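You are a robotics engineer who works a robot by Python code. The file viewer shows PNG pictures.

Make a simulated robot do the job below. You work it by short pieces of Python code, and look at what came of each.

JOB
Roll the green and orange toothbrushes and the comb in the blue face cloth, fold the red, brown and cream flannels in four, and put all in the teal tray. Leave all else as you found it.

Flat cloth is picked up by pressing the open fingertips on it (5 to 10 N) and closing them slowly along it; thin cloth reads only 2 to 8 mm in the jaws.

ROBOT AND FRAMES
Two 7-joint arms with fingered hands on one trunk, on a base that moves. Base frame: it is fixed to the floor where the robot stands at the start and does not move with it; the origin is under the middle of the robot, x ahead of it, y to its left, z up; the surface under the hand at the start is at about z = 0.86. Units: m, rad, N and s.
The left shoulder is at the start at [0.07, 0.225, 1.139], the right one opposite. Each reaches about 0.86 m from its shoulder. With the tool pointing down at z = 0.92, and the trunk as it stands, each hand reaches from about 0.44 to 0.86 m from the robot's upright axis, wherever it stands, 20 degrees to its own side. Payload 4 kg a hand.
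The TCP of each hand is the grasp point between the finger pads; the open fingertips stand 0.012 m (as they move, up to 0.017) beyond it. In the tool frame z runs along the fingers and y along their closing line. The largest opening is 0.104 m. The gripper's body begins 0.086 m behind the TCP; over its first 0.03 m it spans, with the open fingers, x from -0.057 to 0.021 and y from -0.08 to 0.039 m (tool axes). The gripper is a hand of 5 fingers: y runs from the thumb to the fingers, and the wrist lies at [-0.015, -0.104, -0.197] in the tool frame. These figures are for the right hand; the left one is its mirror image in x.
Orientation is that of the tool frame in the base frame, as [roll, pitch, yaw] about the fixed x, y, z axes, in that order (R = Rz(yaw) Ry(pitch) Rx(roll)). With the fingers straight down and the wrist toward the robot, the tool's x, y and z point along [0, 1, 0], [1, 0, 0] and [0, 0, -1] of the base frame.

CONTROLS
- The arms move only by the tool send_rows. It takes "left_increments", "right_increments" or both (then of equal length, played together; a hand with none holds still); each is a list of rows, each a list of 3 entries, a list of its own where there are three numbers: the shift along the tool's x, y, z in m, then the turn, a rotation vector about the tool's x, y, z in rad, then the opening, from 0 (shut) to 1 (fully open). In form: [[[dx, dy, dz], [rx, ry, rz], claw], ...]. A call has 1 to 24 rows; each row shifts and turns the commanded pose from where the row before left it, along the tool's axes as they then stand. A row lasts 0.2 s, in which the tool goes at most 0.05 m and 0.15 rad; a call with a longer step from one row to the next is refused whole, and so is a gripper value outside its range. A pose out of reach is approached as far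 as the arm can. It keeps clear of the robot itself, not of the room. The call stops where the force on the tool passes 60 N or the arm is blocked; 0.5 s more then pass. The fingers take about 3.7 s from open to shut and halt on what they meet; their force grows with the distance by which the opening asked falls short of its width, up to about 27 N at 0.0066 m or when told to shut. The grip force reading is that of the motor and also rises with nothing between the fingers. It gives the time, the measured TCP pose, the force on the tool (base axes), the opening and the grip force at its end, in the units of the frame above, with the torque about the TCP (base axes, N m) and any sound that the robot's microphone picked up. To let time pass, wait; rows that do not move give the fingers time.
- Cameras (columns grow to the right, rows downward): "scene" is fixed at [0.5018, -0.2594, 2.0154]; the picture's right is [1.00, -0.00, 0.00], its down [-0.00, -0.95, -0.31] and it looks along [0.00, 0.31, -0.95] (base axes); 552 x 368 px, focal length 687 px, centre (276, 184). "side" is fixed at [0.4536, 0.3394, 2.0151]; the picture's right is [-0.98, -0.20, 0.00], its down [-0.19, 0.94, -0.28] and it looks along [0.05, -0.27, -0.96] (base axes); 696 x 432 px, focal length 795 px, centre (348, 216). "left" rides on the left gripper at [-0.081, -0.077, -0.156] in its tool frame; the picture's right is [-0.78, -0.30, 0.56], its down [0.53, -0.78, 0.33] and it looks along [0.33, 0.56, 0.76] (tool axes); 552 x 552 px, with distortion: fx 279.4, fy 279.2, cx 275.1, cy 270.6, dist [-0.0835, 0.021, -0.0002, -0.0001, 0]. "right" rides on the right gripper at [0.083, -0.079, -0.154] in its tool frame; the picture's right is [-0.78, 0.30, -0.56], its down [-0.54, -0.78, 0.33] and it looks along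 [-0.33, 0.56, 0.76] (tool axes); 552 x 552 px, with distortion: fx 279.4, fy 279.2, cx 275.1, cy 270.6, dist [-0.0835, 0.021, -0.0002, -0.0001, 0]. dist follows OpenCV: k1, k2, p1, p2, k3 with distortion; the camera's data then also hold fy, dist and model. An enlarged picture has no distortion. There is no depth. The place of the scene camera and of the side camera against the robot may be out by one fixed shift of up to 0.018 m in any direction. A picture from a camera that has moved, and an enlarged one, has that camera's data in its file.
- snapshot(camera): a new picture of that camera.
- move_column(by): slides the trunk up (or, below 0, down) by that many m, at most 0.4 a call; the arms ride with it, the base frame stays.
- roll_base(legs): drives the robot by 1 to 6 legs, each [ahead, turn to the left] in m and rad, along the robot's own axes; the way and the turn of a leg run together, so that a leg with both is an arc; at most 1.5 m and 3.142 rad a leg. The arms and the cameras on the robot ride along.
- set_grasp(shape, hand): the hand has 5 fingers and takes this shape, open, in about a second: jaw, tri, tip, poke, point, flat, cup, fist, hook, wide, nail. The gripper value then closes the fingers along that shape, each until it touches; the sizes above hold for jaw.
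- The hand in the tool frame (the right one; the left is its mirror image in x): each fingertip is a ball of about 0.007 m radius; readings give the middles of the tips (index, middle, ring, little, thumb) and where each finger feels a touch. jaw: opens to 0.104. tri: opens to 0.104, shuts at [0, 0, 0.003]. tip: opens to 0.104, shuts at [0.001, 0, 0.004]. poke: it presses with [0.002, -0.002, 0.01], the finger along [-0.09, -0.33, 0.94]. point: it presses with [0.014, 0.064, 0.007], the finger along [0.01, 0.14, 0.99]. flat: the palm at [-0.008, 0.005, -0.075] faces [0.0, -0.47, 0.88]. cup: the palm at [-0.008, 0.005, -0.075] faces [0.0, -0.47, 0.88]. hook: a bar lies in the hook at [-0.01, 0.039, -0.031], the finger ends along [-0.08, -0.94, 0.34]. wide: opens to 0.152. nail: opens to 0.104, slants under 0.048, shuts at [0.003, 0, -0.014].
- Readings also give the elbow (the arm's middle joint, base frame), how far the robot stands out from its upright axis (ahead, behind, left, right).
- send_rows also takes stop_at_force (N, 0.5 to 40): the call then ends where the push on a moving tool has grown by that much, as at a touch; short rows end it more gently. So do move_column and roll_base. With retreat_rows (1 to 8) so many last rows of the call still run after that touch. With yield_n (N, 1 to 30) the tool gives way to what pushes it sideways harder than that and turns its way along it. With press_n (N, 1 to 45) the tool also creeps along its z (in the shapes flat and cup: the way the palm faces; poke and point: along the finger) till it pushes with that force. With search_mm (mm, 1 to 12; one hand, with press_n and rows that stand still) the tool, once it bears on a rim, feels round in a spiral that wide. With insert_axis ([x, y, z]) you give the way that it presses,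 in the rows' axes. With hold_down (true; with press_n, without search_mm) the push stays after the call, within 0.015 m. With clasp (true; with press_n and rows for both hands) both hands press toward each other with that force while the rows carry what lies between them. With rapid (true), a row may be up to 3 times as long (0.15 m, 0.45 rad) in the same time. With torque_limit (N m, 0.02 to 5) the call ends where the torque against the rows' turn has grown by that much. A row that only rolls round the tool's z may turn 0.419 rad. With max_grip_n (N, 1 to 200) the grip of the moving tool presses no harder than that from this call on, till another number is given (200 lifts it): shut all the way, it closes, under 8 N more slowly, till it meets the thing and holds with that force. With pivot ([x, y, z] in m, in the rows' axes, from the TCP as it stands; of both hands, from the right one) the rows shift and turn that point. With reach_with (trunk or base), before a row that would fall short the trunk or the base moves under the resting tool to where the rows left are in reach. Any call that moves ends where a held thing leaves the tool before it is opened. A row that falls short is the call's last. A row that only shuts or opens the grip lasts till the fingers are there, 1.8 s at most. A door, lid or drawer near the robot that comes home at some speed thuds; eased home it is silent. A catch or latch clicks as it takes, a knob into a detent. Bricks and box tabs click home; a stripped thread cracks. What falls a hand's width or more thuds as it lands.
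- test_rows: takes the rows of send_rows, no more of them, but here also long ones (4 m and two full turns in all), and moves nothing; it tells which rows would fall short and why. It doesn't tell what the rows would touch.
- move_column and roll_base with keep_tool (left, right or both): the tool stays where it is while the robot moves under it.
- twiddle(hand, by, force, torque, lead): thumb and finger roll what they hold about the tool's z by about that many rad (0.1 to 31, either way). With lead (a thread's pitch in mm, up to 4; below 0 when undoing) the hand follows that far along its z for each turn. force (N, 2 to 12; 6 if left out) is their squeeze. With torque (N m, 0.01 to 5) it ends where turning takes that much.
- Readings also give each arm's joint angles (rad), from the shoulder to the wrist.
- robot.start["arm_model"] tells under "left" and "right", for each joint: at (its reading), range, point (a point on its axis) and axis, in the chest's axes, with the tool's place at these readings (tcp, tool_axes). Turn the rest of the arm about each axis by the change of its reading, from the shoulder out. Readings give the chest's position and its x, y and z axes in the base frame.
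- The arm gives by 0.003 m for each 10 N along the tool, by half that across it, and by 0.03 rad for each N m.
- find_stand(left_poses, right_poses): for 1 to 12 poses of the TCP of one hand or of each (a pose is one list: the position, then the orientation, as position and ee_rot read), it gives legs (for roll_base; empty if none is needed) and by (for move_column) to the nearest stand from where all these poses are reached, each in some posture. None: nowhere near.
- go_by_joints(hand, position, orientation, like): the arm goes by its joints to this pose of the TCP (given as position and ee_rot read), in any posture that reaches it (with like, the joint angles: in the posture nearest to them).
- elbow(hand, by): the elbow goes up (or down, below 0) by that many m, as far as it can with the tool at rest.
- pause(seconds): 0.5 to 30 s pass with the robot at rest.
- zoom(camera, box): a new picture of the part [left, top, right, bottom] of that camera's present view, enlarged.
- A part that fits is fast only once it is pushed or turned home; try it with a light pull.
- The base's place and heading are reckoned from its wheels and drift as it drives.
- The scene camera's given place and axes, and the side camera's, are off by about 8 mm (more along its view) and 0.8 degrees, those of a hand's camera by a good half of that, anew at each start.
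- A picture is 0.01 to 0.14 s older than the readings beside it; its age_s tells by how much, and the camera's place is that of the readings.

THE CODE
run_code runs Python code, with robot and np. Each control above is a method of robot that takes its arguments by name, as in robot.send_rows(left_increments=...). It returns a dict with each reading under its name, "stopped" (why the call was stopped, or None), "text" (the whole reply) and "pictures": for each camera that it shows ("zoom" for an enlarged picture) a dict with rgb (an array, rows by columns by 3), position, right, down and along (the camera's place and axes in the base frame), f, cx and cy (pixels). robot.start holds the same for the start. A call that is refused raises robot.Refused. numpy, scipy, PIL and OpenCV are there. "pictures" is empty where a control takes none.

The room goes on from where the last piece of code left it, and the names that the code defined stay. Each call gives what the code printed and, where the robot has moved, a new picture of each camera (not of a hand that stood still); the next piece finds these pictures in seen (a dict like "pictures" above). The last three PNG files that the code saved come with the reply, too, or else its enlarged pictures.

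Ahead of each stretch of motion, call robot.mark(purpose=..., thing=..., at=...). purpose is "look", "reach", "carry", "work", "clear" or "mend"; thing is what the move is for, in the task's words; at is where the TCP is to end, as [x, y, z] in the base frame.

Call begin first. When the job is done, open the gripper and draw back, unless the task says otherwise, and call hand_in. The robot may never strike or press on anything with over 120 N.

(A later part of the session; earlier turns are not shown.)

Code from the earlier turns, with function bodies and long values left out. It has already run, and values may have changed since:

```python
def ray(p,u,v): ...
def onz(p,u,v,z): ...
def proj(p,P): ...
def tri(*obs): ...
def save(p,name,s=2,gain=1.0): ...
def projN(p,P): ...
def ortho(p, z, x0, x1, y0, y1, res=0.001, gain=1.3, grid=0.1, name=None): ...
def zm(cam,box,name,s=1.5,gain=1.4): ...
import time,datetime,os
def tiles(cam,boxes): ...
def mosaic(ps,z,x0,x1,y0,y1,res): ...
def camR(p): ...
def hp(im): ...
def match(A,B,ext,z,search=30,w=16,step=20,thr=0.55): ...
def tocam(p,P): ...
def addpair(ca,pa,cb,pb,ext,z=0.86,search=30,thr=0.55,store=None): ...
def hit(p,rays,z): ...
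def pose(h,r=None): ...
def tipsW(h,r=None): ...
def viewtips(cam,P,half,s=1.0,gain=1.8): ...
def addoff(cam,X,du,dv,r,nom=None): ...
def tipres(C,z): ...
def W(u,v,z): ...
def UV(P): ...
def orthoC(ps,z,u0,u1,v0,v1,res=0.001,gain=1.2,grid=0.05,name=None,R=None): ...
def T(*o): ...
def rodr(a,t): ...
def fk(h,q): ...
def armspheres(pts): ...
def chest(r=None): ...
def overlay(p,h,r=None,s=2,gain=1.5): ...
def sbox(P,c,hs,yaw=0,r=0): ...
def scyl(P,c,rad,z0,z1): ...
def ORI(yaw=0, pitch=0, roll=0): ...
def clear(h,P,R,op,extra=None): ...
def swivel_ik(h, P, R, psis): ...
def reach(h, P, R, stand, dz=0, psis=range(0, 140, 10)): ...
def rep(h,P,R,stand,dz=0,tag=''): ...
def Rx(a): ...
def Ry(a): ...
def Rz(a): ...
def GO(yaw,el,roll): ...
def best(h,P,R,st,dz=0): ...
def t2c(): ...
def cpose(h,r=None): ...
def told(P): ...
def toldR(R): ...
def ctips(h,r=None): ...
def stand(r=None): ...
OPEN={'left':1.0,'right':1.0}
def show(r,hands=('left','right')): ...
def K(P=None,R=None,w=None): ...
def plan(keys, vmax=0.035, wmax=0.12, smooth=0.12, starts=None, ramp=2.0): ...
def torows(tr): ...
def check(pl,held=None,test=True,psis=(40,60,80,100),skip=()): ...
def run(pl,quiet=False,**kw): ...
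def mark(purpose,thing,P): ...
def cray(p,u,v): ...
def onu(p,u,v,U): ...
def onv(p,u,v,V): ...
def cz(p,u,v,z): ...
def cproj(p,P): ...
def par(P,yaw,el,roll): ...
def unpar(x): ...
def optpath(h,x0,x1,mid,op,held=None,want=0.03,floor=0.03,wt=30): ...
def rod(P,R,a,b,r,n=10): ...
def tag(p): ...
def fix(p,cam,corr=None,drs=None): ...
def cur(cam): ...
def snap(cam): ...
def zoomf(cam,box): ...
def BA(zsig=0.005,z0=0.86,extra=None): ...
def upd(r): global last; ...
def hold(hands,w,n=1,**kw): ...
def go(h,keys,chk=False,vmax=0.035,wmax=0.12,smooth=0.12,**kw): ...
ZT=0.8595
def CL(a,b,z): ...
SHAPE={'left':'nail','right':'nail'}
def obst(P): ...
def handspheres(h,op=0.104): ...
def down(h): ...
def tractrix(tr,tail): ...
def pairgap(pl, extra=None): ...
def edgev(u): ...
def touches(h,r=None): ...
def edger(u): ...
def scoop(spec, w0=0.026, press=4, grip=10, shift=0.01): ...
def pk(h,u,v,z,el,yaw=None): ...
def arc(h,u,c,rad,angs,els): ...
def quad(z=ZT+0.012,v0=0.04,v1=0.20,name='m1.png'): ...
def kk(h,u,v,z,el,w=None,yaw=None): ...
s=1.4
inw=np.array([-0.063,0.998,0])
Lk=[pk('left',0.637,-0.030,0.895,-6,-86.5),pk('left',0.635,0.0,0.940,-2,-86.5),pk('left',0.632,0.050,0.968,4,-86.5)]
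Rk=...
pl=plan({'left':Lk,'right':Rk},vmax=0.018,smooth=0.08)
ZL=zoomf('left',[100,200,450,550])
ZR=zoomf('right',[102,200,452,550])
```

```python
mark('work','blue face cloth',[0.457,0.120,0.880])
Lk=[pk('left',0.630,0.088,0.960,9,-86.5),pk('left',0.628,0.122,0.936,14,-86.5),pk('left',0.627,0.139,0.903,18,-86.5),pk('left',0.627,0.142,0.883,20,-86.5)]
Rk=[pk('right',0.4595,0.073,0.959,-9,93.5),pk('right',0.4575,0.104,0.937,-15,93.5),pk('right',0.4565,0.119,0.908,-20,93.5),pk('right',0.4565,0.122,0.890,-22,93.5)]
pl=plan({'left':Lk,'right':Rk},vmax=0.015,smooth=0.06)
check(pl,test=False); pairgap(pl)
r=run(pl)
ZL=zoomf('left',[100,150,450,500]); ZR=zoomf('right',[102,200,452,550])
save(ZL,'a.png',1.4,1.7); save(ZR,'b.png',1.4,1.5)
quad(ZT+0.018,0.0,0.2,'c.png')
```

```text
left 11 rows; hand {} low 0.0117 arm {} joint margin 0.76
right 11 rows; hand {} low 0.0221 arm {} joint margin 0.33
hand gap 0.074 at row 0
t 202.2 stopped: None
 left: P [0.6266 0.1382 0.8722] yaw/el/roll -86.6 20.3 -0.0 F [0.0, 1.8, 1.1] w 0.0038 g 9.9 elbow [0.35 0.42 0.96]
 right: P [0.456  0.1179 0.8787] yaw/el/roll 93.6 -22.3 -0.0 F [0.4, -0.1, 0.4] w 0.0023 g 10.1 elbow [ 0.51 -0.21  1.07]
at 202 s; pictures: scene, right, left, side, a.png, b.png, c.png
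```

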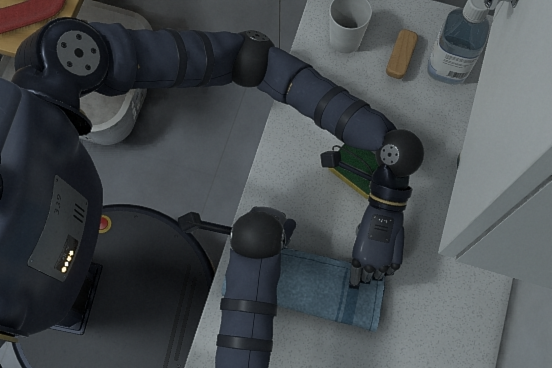

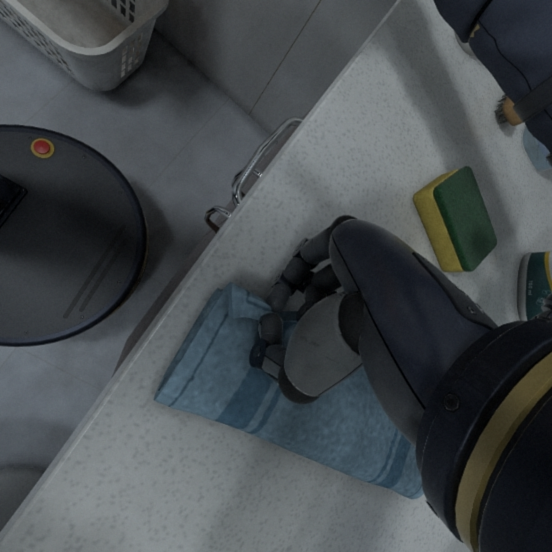

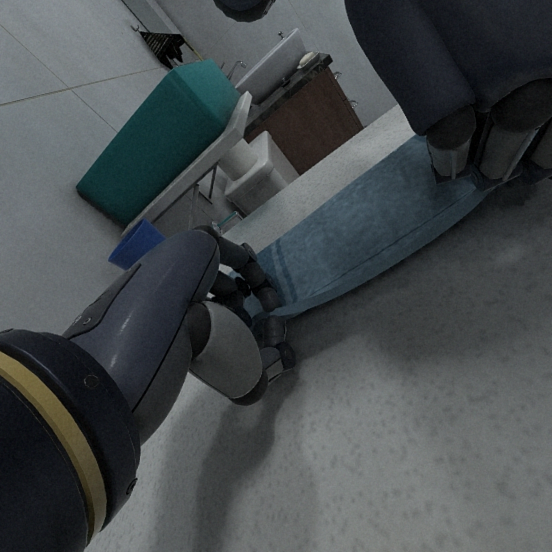

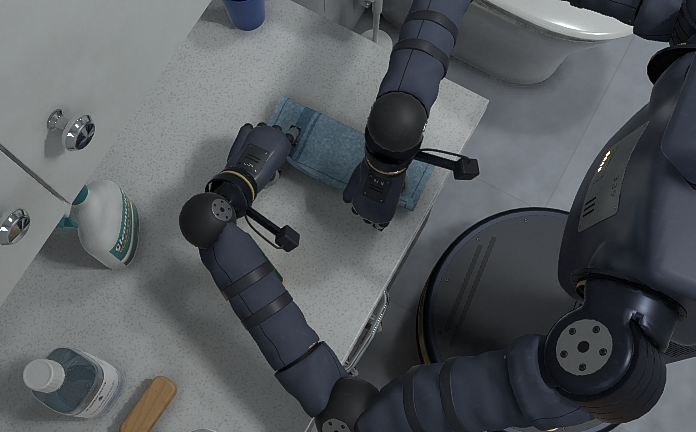

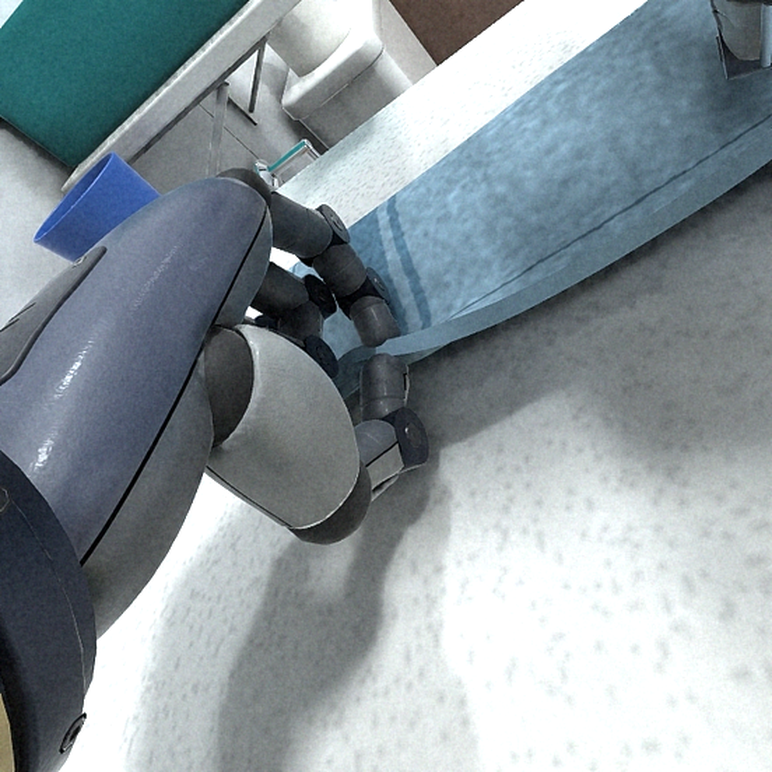

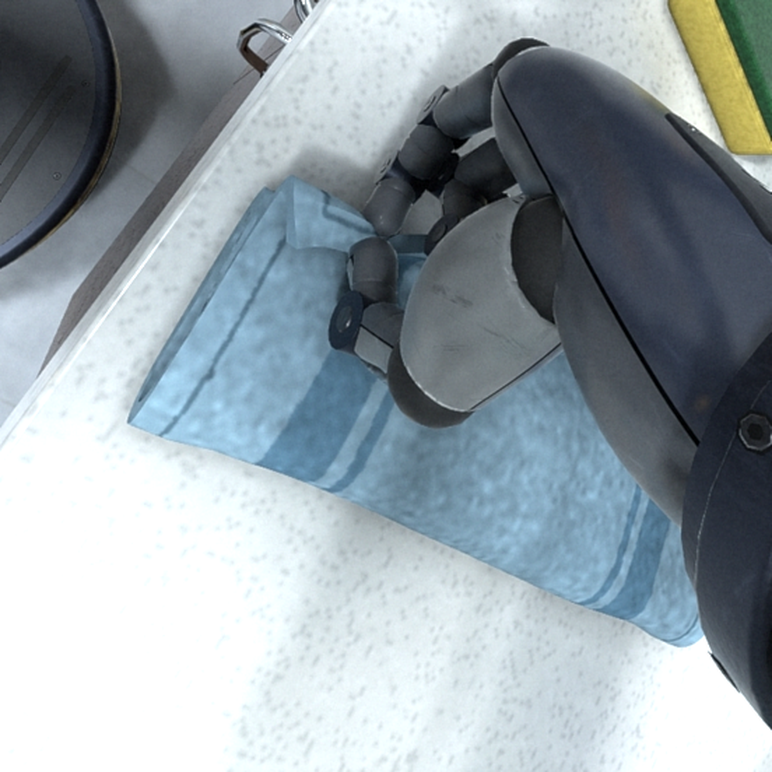

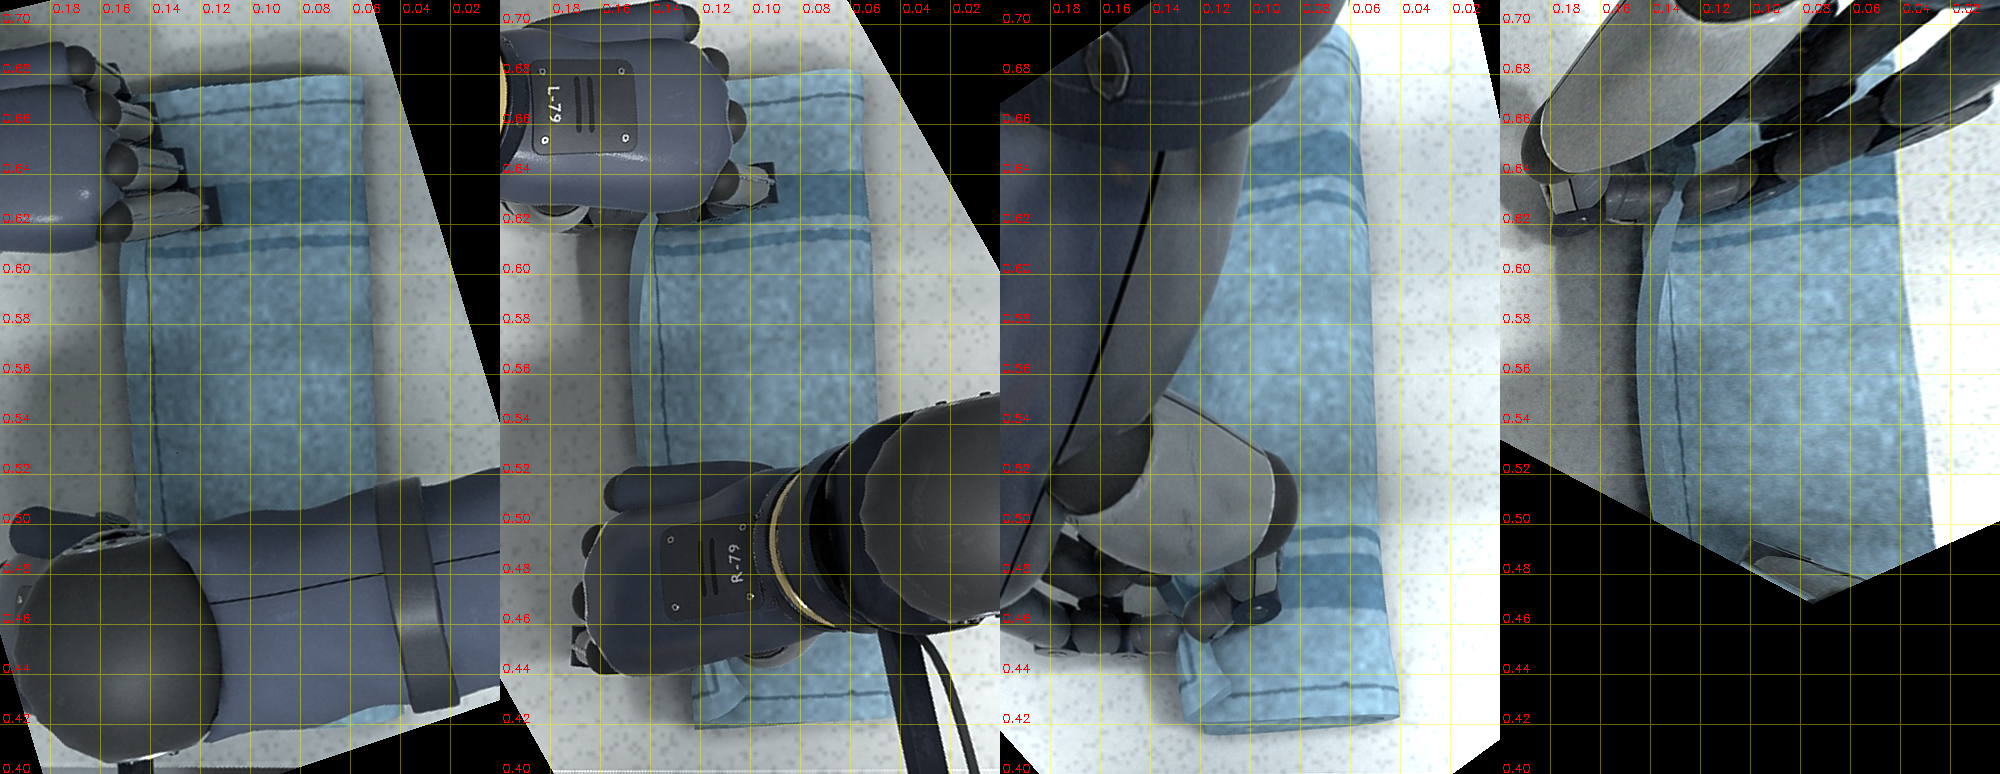

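```python
a=zoomf('right',[140,270,290,420]); save(a,'a.png',1.6,1.5)
b=zoomf('side',[370,140,450,220]); save(b,'b.png',1.6,1.6)
c=zoomf('left',[280,150,500,370]); save(c,'c.png',1.6,2.2)
```

```text
at 202 s; pictures: a.png, b.png, c.png
```

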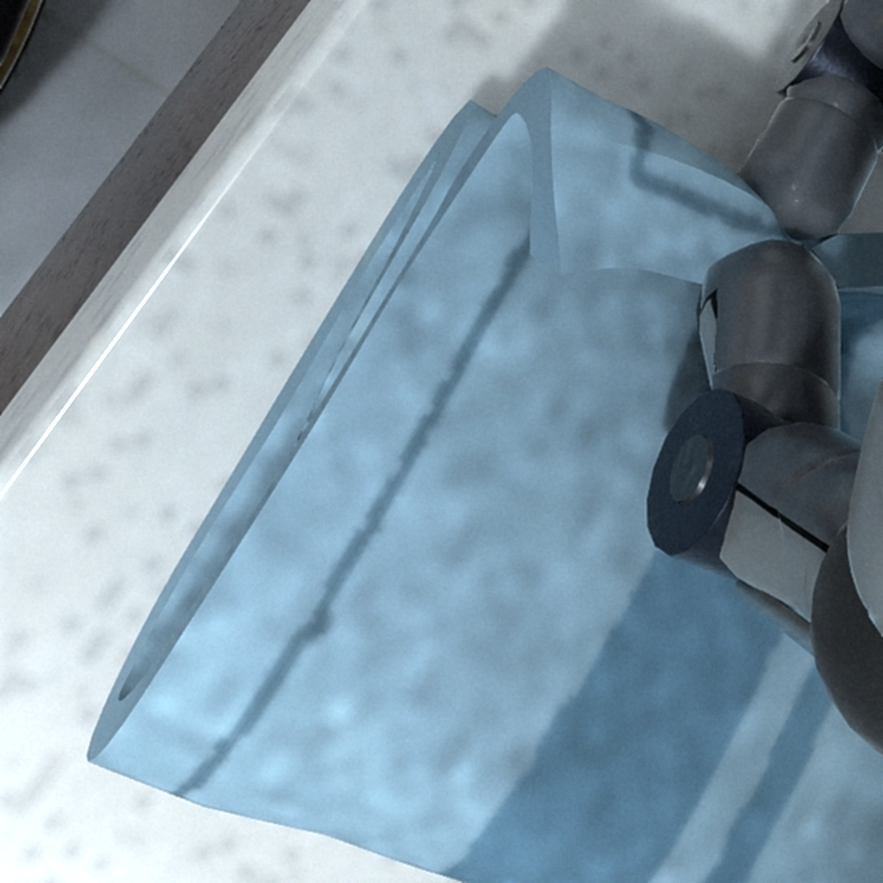

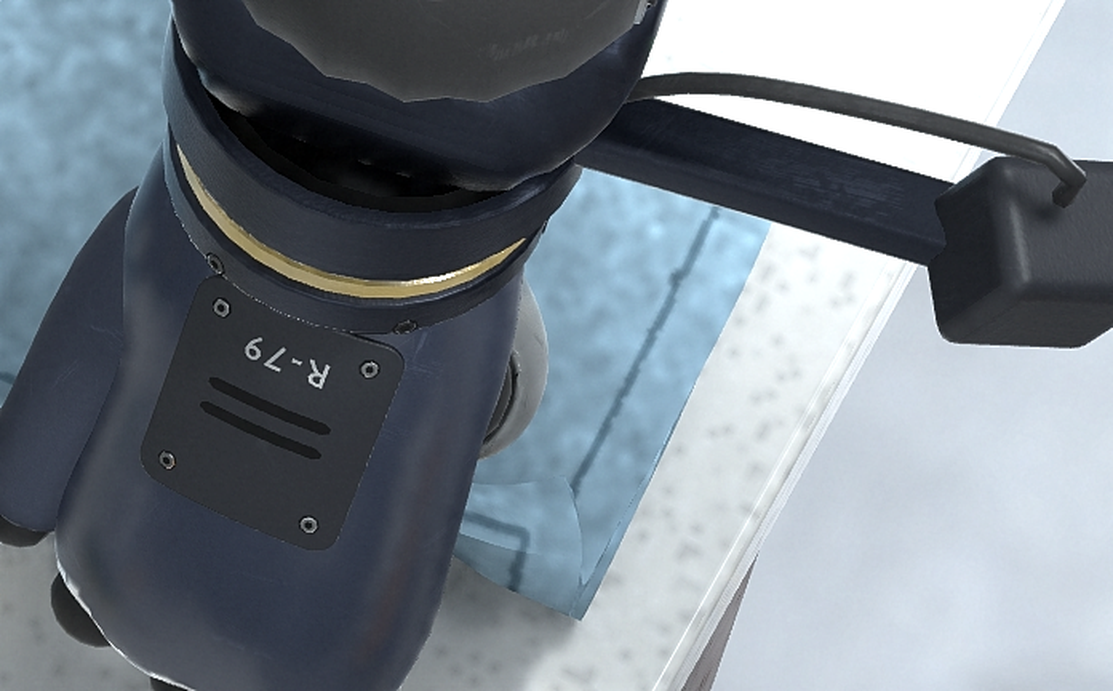

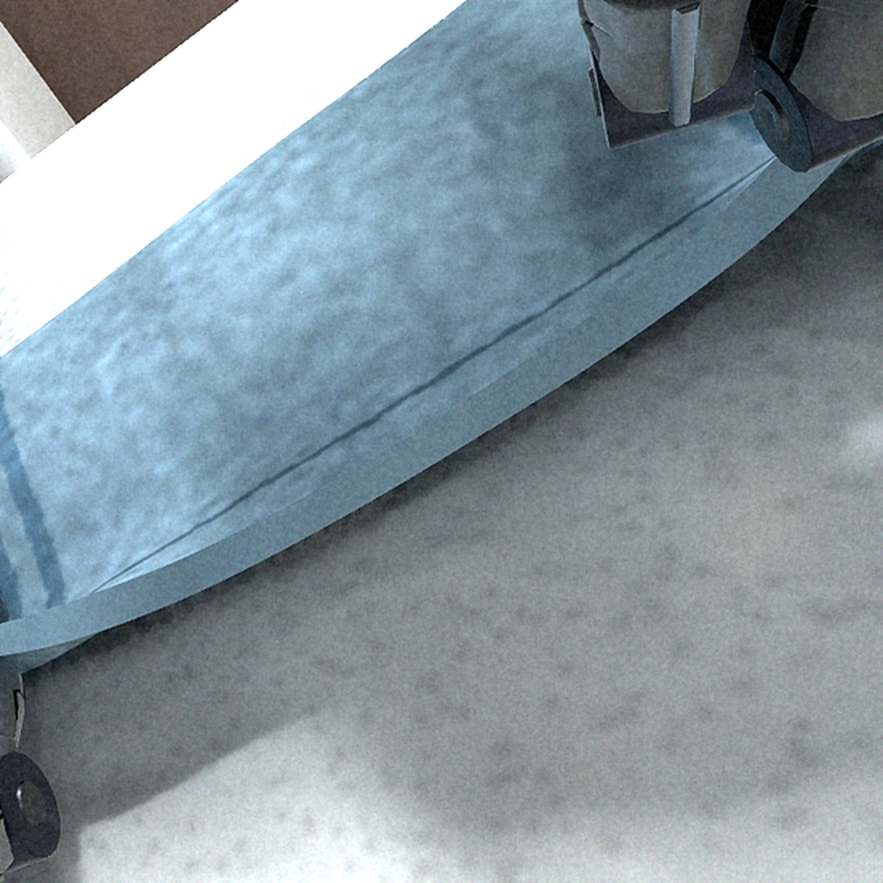

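```python
mark('clear','blue face cloth',[0.47,0.15,0.93])
hold(['left','right'],0.026,1)
Lk=[kk('left',0.6258,0.152,0.868,18,0.026,-86.5),kk('left',0.625,0.168,0.874,14,0.026,-86.5),kk('left',0.620,0.185,0.93,10,0.026,-86.5)]
Rk=[kk('right',0.4552,0.134,0.874,-20,0.026,93.5),kk('right',0.454,0.152,0.877,-16,0.026,93.5),kk('right',0.456,0.155,0.93,-10,0.026,93.5)]
pl=plan({'left':Lk,'right':Rk},vmax=0.016,smooth=0.06)
check(pl,test=False); pairgap(pl)
r=run(pl)
ZL=zoomf('left',[200,100,552,452]); ZR=zoomf('right',[102,200,452,550])
save(ZL,'a.png',1.4,1.9); save(ZR,'b.png',1.4,1.5)
quad(ZT+0.012,0.0,0.2,'c.png')
```

```text
t 203.2 stopped: None
 left: P [0.6266 0.1382 0.8725] yaw/el/roll -86.6 20.2 -0.0 F [0.1, 1.7, 1.0] w 0.0255 g 0.1 elbow [0.35 0.42 0.96]
 right: P [0.4559 0.1176 0.879 ] yaw/el/roll 93.6 -22.3 -0.0 F [0.1, -0.2, 0.6] w 0.0266 g 0.1 elbow [ 0.51 -0.21  1.07]
left 8 rows; hand {} low 0.0067 arm {} joint margin 0.75
right 8 rows; hand {} low 0.0129 arm {} joint margin 0.57
hand gap 0.074 at row 3
t 205.2 stopped: None
 left: P [0.6205 0.1848 0.9302] yaw/el/roll -86.4 10.2 0.1 F [0.1, -0.9, -1.5] w 0.0258 g 0.1 elbow [0.36 0.45 1.  ]
 right: P [0.4564 0.1545 0.9299] yaw/el/roll 93.7 -10.0 0.3 F [-0.2, 0.3, -0.2] w 0.0266 g 0.1 elbow [ 0.51 -0.21  1.08]
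at 205 s; pictures: scene, right, left, side, a.png, b.png, c.png
```

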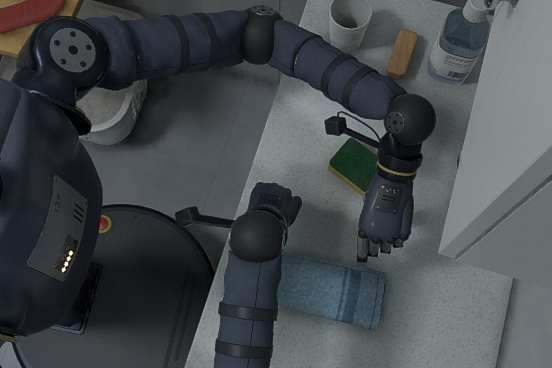

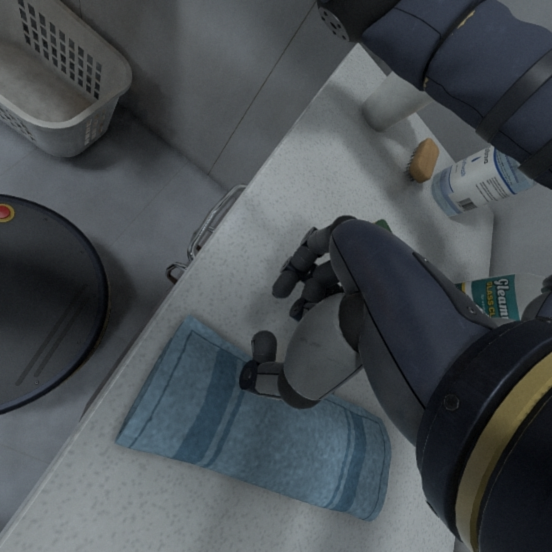

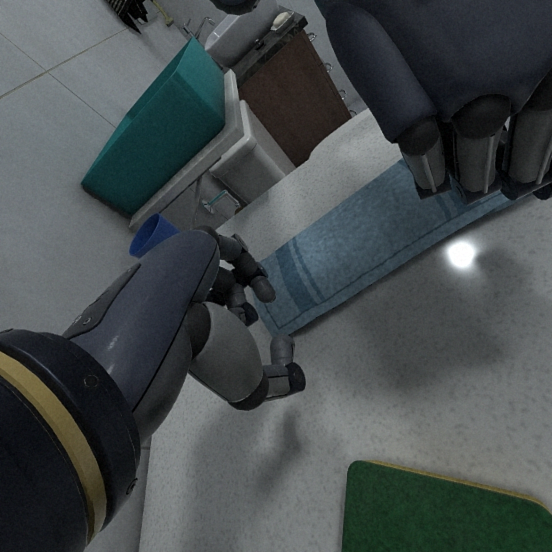

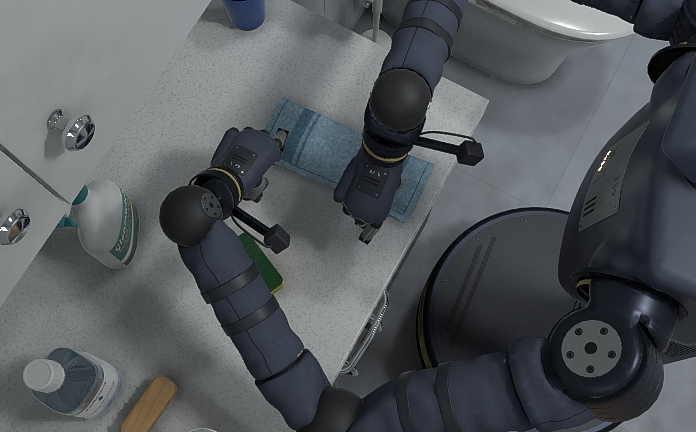

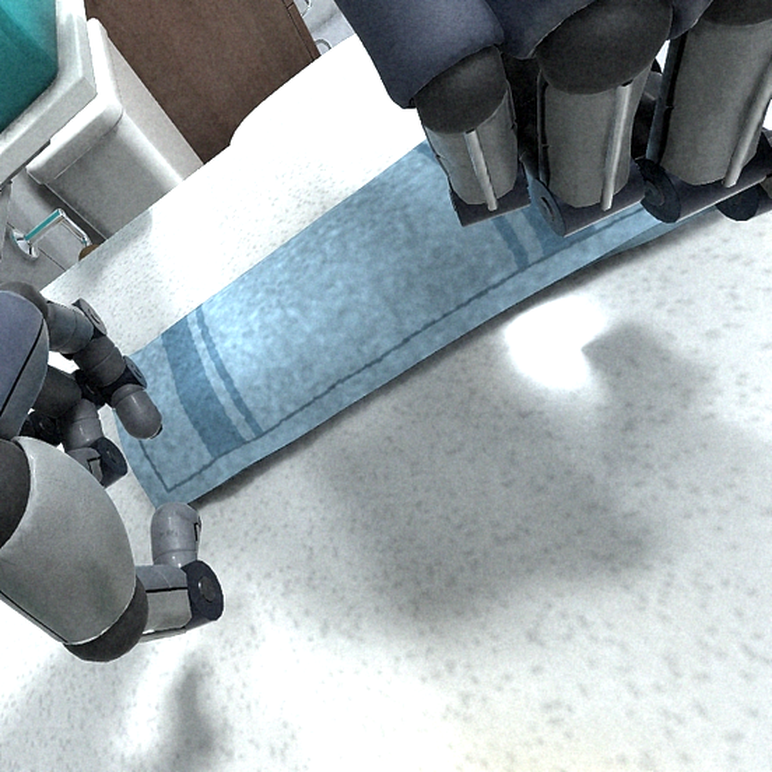

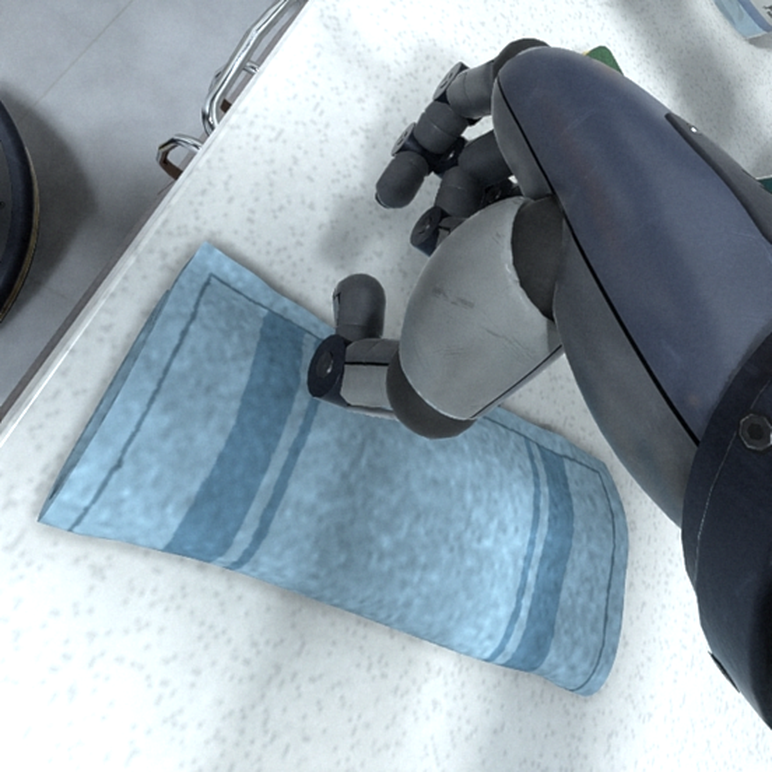

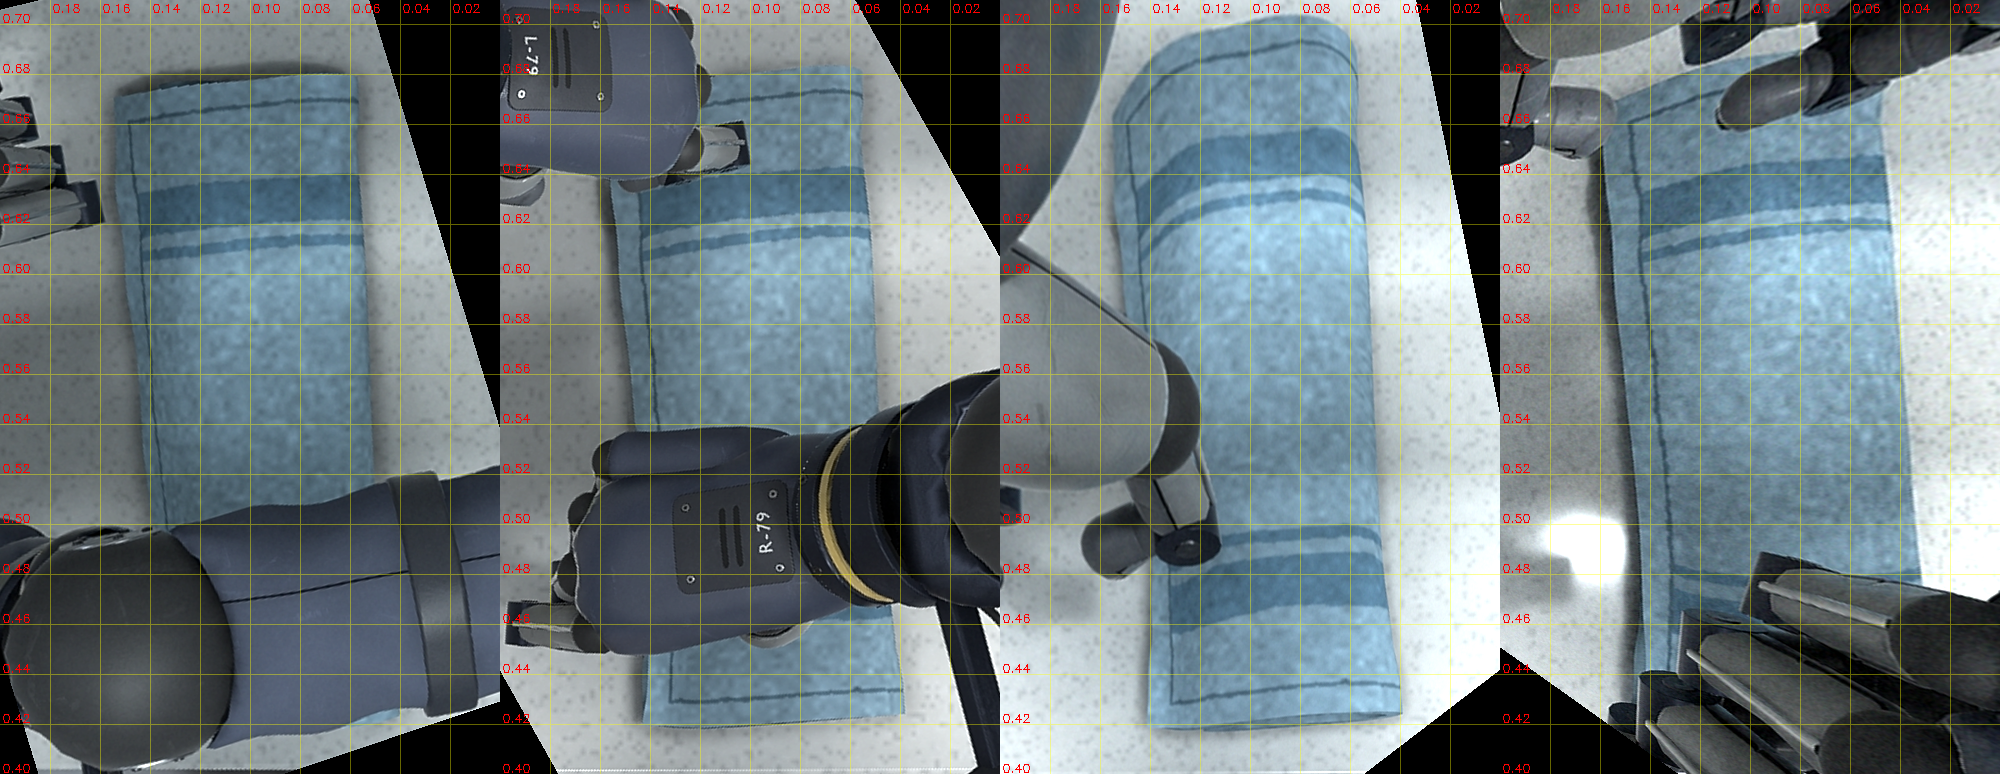

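```python
print(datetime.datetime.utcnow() if hasattr(datetime,'datetime') else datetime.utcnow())
st,dz=stand()
for el in (0,30,45,55):
    for h,u,y,s in (('left',0.615,-86.5,1),('right',0.475,93.5,-1)):
        P=np.array([u,0.11,0.875+0.035*np.sin(np.radians(el))]); R=GO(y,s*el,0)
        sol,_=reach(h,P,R,st,dz,(20,40,60,80,100,120))
        print(el,h,[(x[0],round(x[2],2)) for x in sol])
```

```text
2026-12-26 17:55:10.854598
0 left [(20, np.float64(0.19)), (40, np.float64(0.42)), (60, np.float64(0.66)), (80, np.float64(0.91)), (100, np.float64(0.77)), (120, np.float64(0.36))]
0 right [(20, np.float64(0.21)), (40, np.float64(0.46)), (60, np.float64(0.51)), (80, np.float64(0.51)), (100, np.float64(0.51)), (120, np.float64(0.42))]
30 left [(20, np.float64(0.45)), (40, np.float64(0.69)), (60, np.float64(0.84)), (80, np.float64(0.49)), (100, np.float64(0.05)), (120, np.float64(-0.1))]
30 right [(20, np.float64(-0.24)), (40, np.float64(-0.05)), (60, np.float64(0.19)), (80, np.float64(0.45)), (100, np.float64(0.53)), (120, np.float64(0.45))]
45 left [(20, np.float64(0.53)), (40, np.float64(0.75)), (60, np.float64(0.53)), (80, np.float64(0.15)), (100, np.float64(-0.26)), (120, np.float64(0.17))]
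45 right [(20, np.float64(-0.39)), (40, np.float64(-0.25)), (60, np.float64(-0.03)), (80, np.float64(0.21)), (100, np.float64(0.35)), (120, np.float64(0.29))]
55 left [(20, np.float64(0.56)), (40, np.float64(0.66)), (60, np.float64(0.33)), (80, np.float64(-0.06)), (100, np.float64(-0.09)), (120, np.float64(0.3))]
55 right [(20, np.float64(-0.46)), (40, np.float64(-0.35)), (60, np.float64(-0.16)), (80, np.float64(0.06)), (100, np.float64(0.24)), (120, np.float64(0.18))]
at 205 s; pictures: none, as the robot has not moved
```

```python
mark('reach','blue face cloth',[0.478,0.0985,0.873])
for h in ['left','right']:
    r=upd(robot.set_grasp(shape='jaw',hand=h)); SHAPE[h]='jaw'; OPEN[h]=1.0
Lk=[kk('left',0.614,0.125,0.925,3,0.104,-86.7),kk('left',0.612,0.106,0.905,0,0.104,-86.7)]
Rk=[kk('right',0.474,0.112,0.925,-3,0.104,93.3),kk('right',0.478,0.0985,0.905,0,0.104,93.3)]
pl=plan({'left':Lk,'right':Rk},vmax=0.02,smooth=0.06)
check(pl,test=False); pairgap(pl)
r=run(pl)
for h in ['left','right']: print(h,ctips(h).round(4))
ZL=zoomf('left',[150,100,552,502]); ZR=zoomf('right',[50,150,452,552])
save(ZL,'a.png',1.4,1.9); save(ZR,'b.png',1.4,1.5)
quad(ZT+0.008,0.0,0.2,'c.png')
```

```text
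left 7 rows; hand {} low 0.0330 arm {} joint margin 0.79
right 7 rows; hand {} low 0.0330 arm {} joint margin 0.48
hand gap 0.052 at row 7
t 209.6 stopped: None
 left: P [0.6112 0.1061 0.9047] yaw/el/roll -86.8 0.0 -0.3 F [0.4, 0.3, 0.8] w 0.1018 g 0.1 elbow [0.4 0.4 1. ]
 right: P [0.4784 0.0986 0.905 ] yaw/el/roll 93.2 0.1 -0.1 F [1.3, 0.1, 0.1] w 0.0973 g 0.1 elbow [ 0.48 -0.31  1.04]
left [[0.6086 0.0473 0.9021]
 [0.6253 0.048  0.9   ]
 [0.6413 0.0491 0.9044]
 [0.6567 0.0534 0.9228]
 [0.6077 0.1666 0.9027]]
right [[0.4688 0.1549 0.9019]
 [0.4858 0.1584 0.9018]
 [0.5021 0.1584 0.9049]
 [0.5181 0.1582 0.9244]
 [0.482  0.0387 0.9027]]
at 213 s; pictures: scene, right, left, side, a.png, b.png, c.png
```

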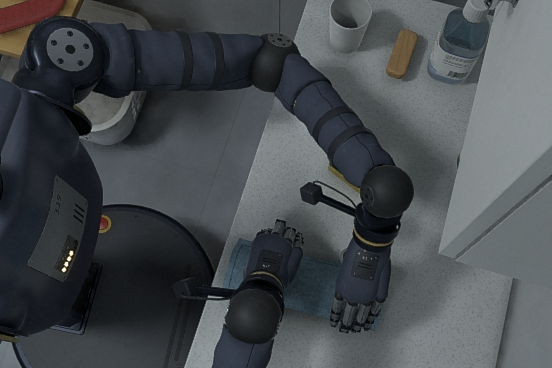

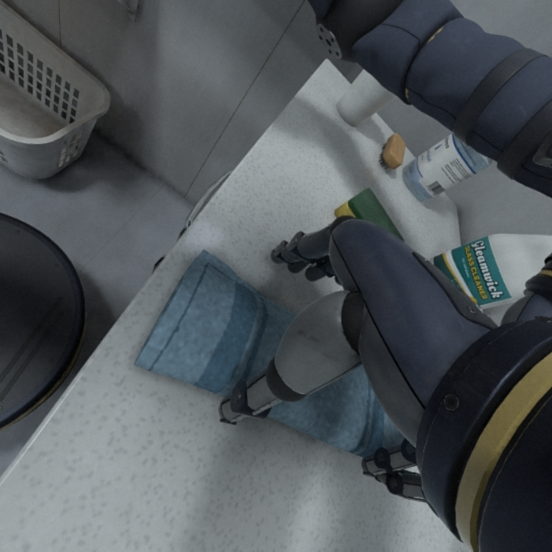

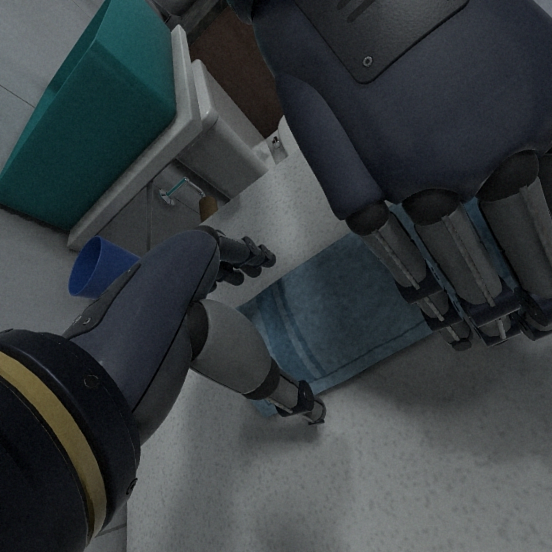

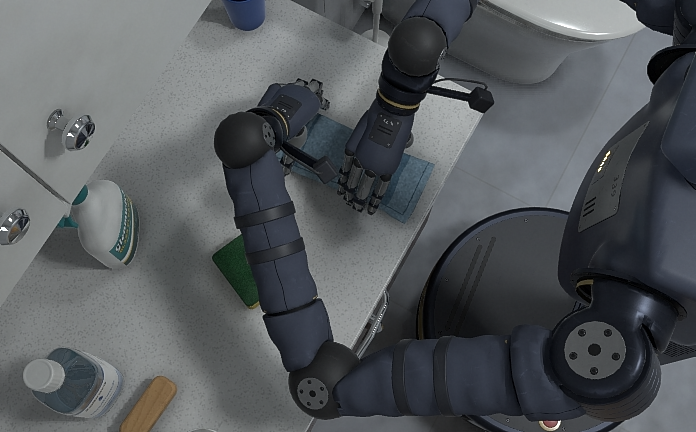

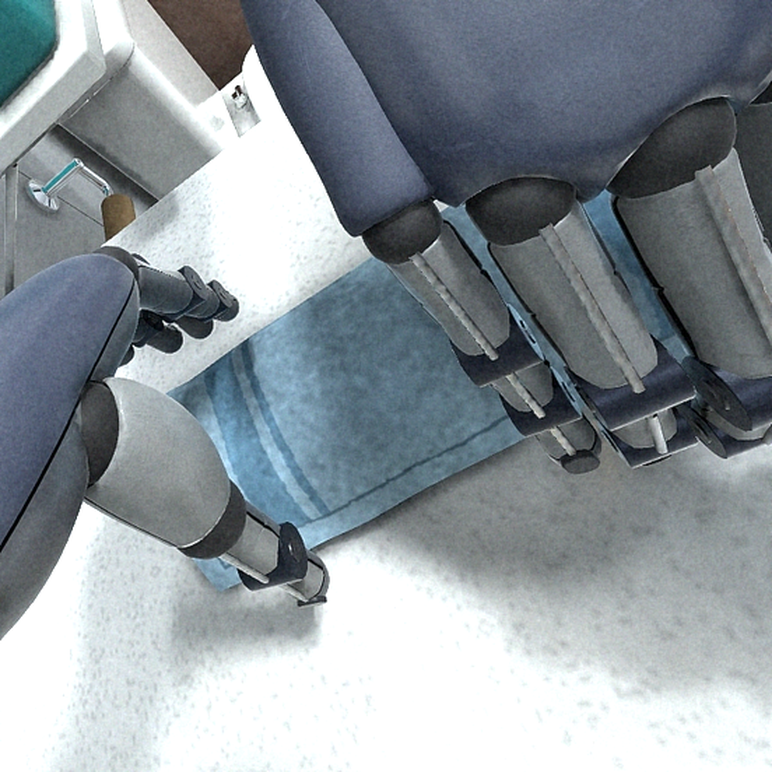

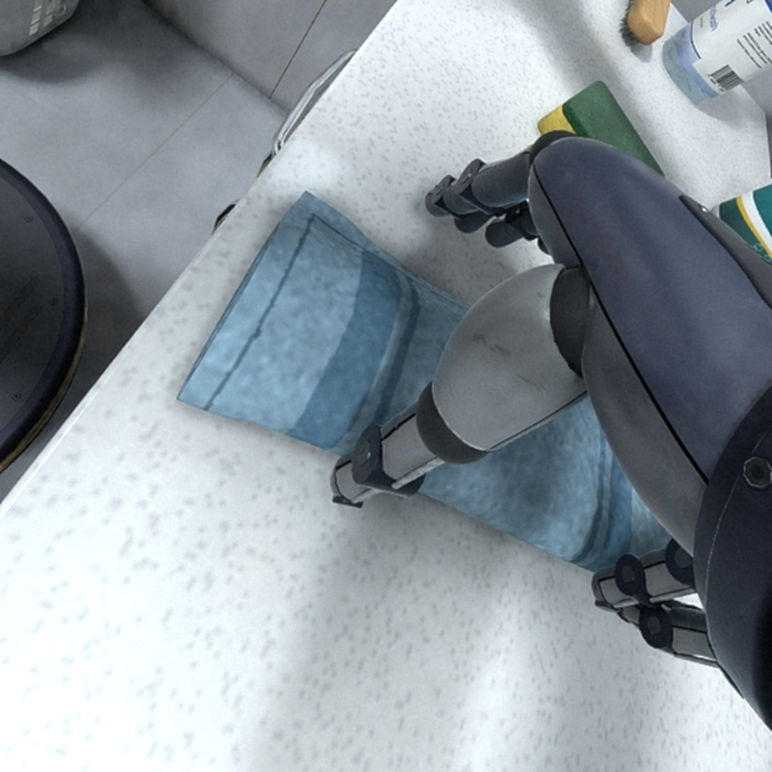

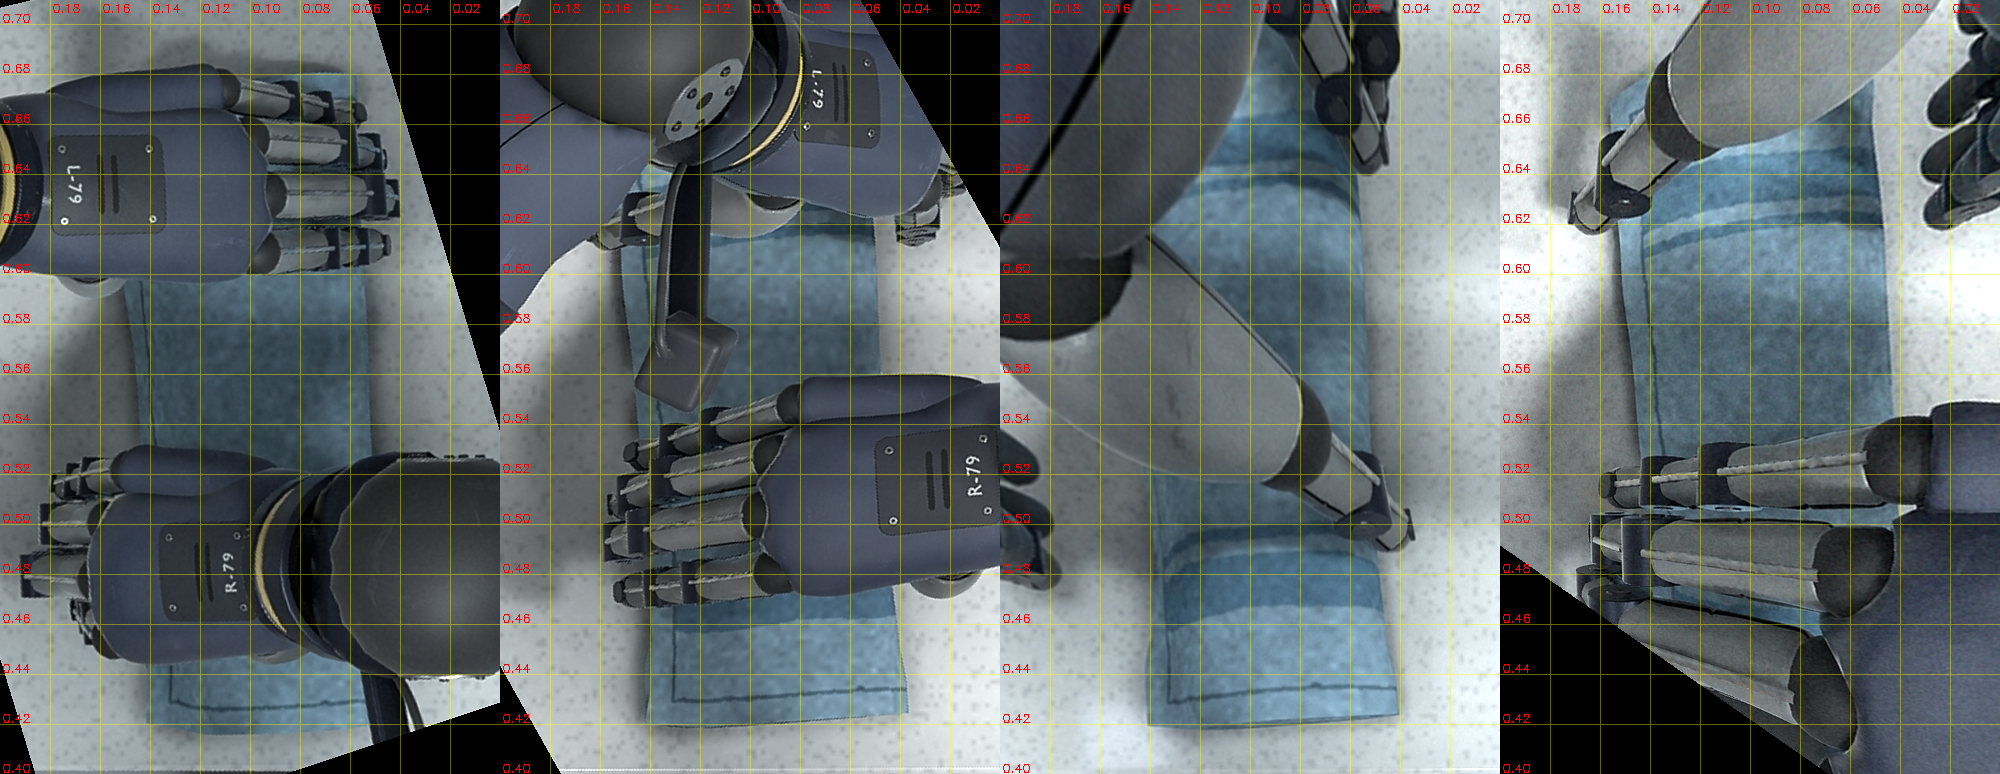

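```python
pl=plan({'left':[kk('left',0.612,0.1035,0.8727,0,0.104,-86.7)],'right':[kk('right',0.478,0.096,0.8722,0,0.104,93.3)]},vmax=0.012)
r=run(pl,quiet=True,stop_at_force=7); show(r)
mark('work','blue face cloth',[0.479,0.083,0.876])
def ext_(w): return 0.005*(1-((w-0.052)/0.052)**2)
tr={}
for h,dv in (('left',-0.0095),('right',-0.013)):
    P,R=cpose(h); tr[h]=[(P,R,1.0)]
    for w in (0.098,0.092,0.086,0.080,0.074,0.068,0.062,0.062):
        f=(0.104-w)/0.042
        tr[h].append((P+np.array([-0.058*dv*f,dv*f,ext_(w)*0.85]),R,w/0.104))
r=run(tr,max_grip_n=5)
for h in ['left','right']: touches(h); print(h,ctips(h).round(4))
ZL=zoomf('left',[150,150,452,452]); ZR=zoomf('right',[100,200,402,502])
save(ZL,'a.png',1.4,1.9); save(ZR,'b.png',1.4,1.5)
quad(ZT+0.015,0.0,0.2,'c.png')
```

```text
t 216.9 stopped: None
 left: P [0.6123 0.1034 0.8723] yaw/el/roll -86.8 -0.1 0.1 F [-0.8, -0.3, 1.1] w 0.1018 g 0.1 elbow [0.39 0.4  0.99]
 right: P [0.4774 0.0958 0.8728] yaw/el/roll 93.2 -0.0 -0.1 F [1.4, -0.2, 0.9] w 0.0973 g 0.0 elbow [ 0.47 -0.31  1.02]
t 219.3 stopped: None
 left: P [0.613  0.0941 0.8768] yaw/el/roll -86.8 -0.1 0.1 F [-2.4, 0.8, 0.9] w 0.0562 g 2.2 elbow [0.4  0.4  0.99]
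 right: P [0.4785 0.0831 0.8763] yaw/el/roll 93.2 -0.0 -0.1 F [2.0, -0.3, 0.9] w 0.0597 g 4.0 elbow [ 0.47 -0.33  1.03]
left [[0.6084 0.0611 0.873 ]
 [0.6263 0.0579 0.8725]
 [0.6412 0.0627 0.8765]
 [0.6572 0.0618 0.8893]
 [0.6108 0.1286 0.8736]]
right [[0.4701 0.1204 0.8716]
 [0.4877 0.1216 0.8723]
 [0.5035 0.1202 0.8762]
 [0.5186 0.123  0.8881]
 [0.4806 0.0477 0.8731]]
at 220 s; pictures: scene, right, left, side, a.png, b.png, c.png
```

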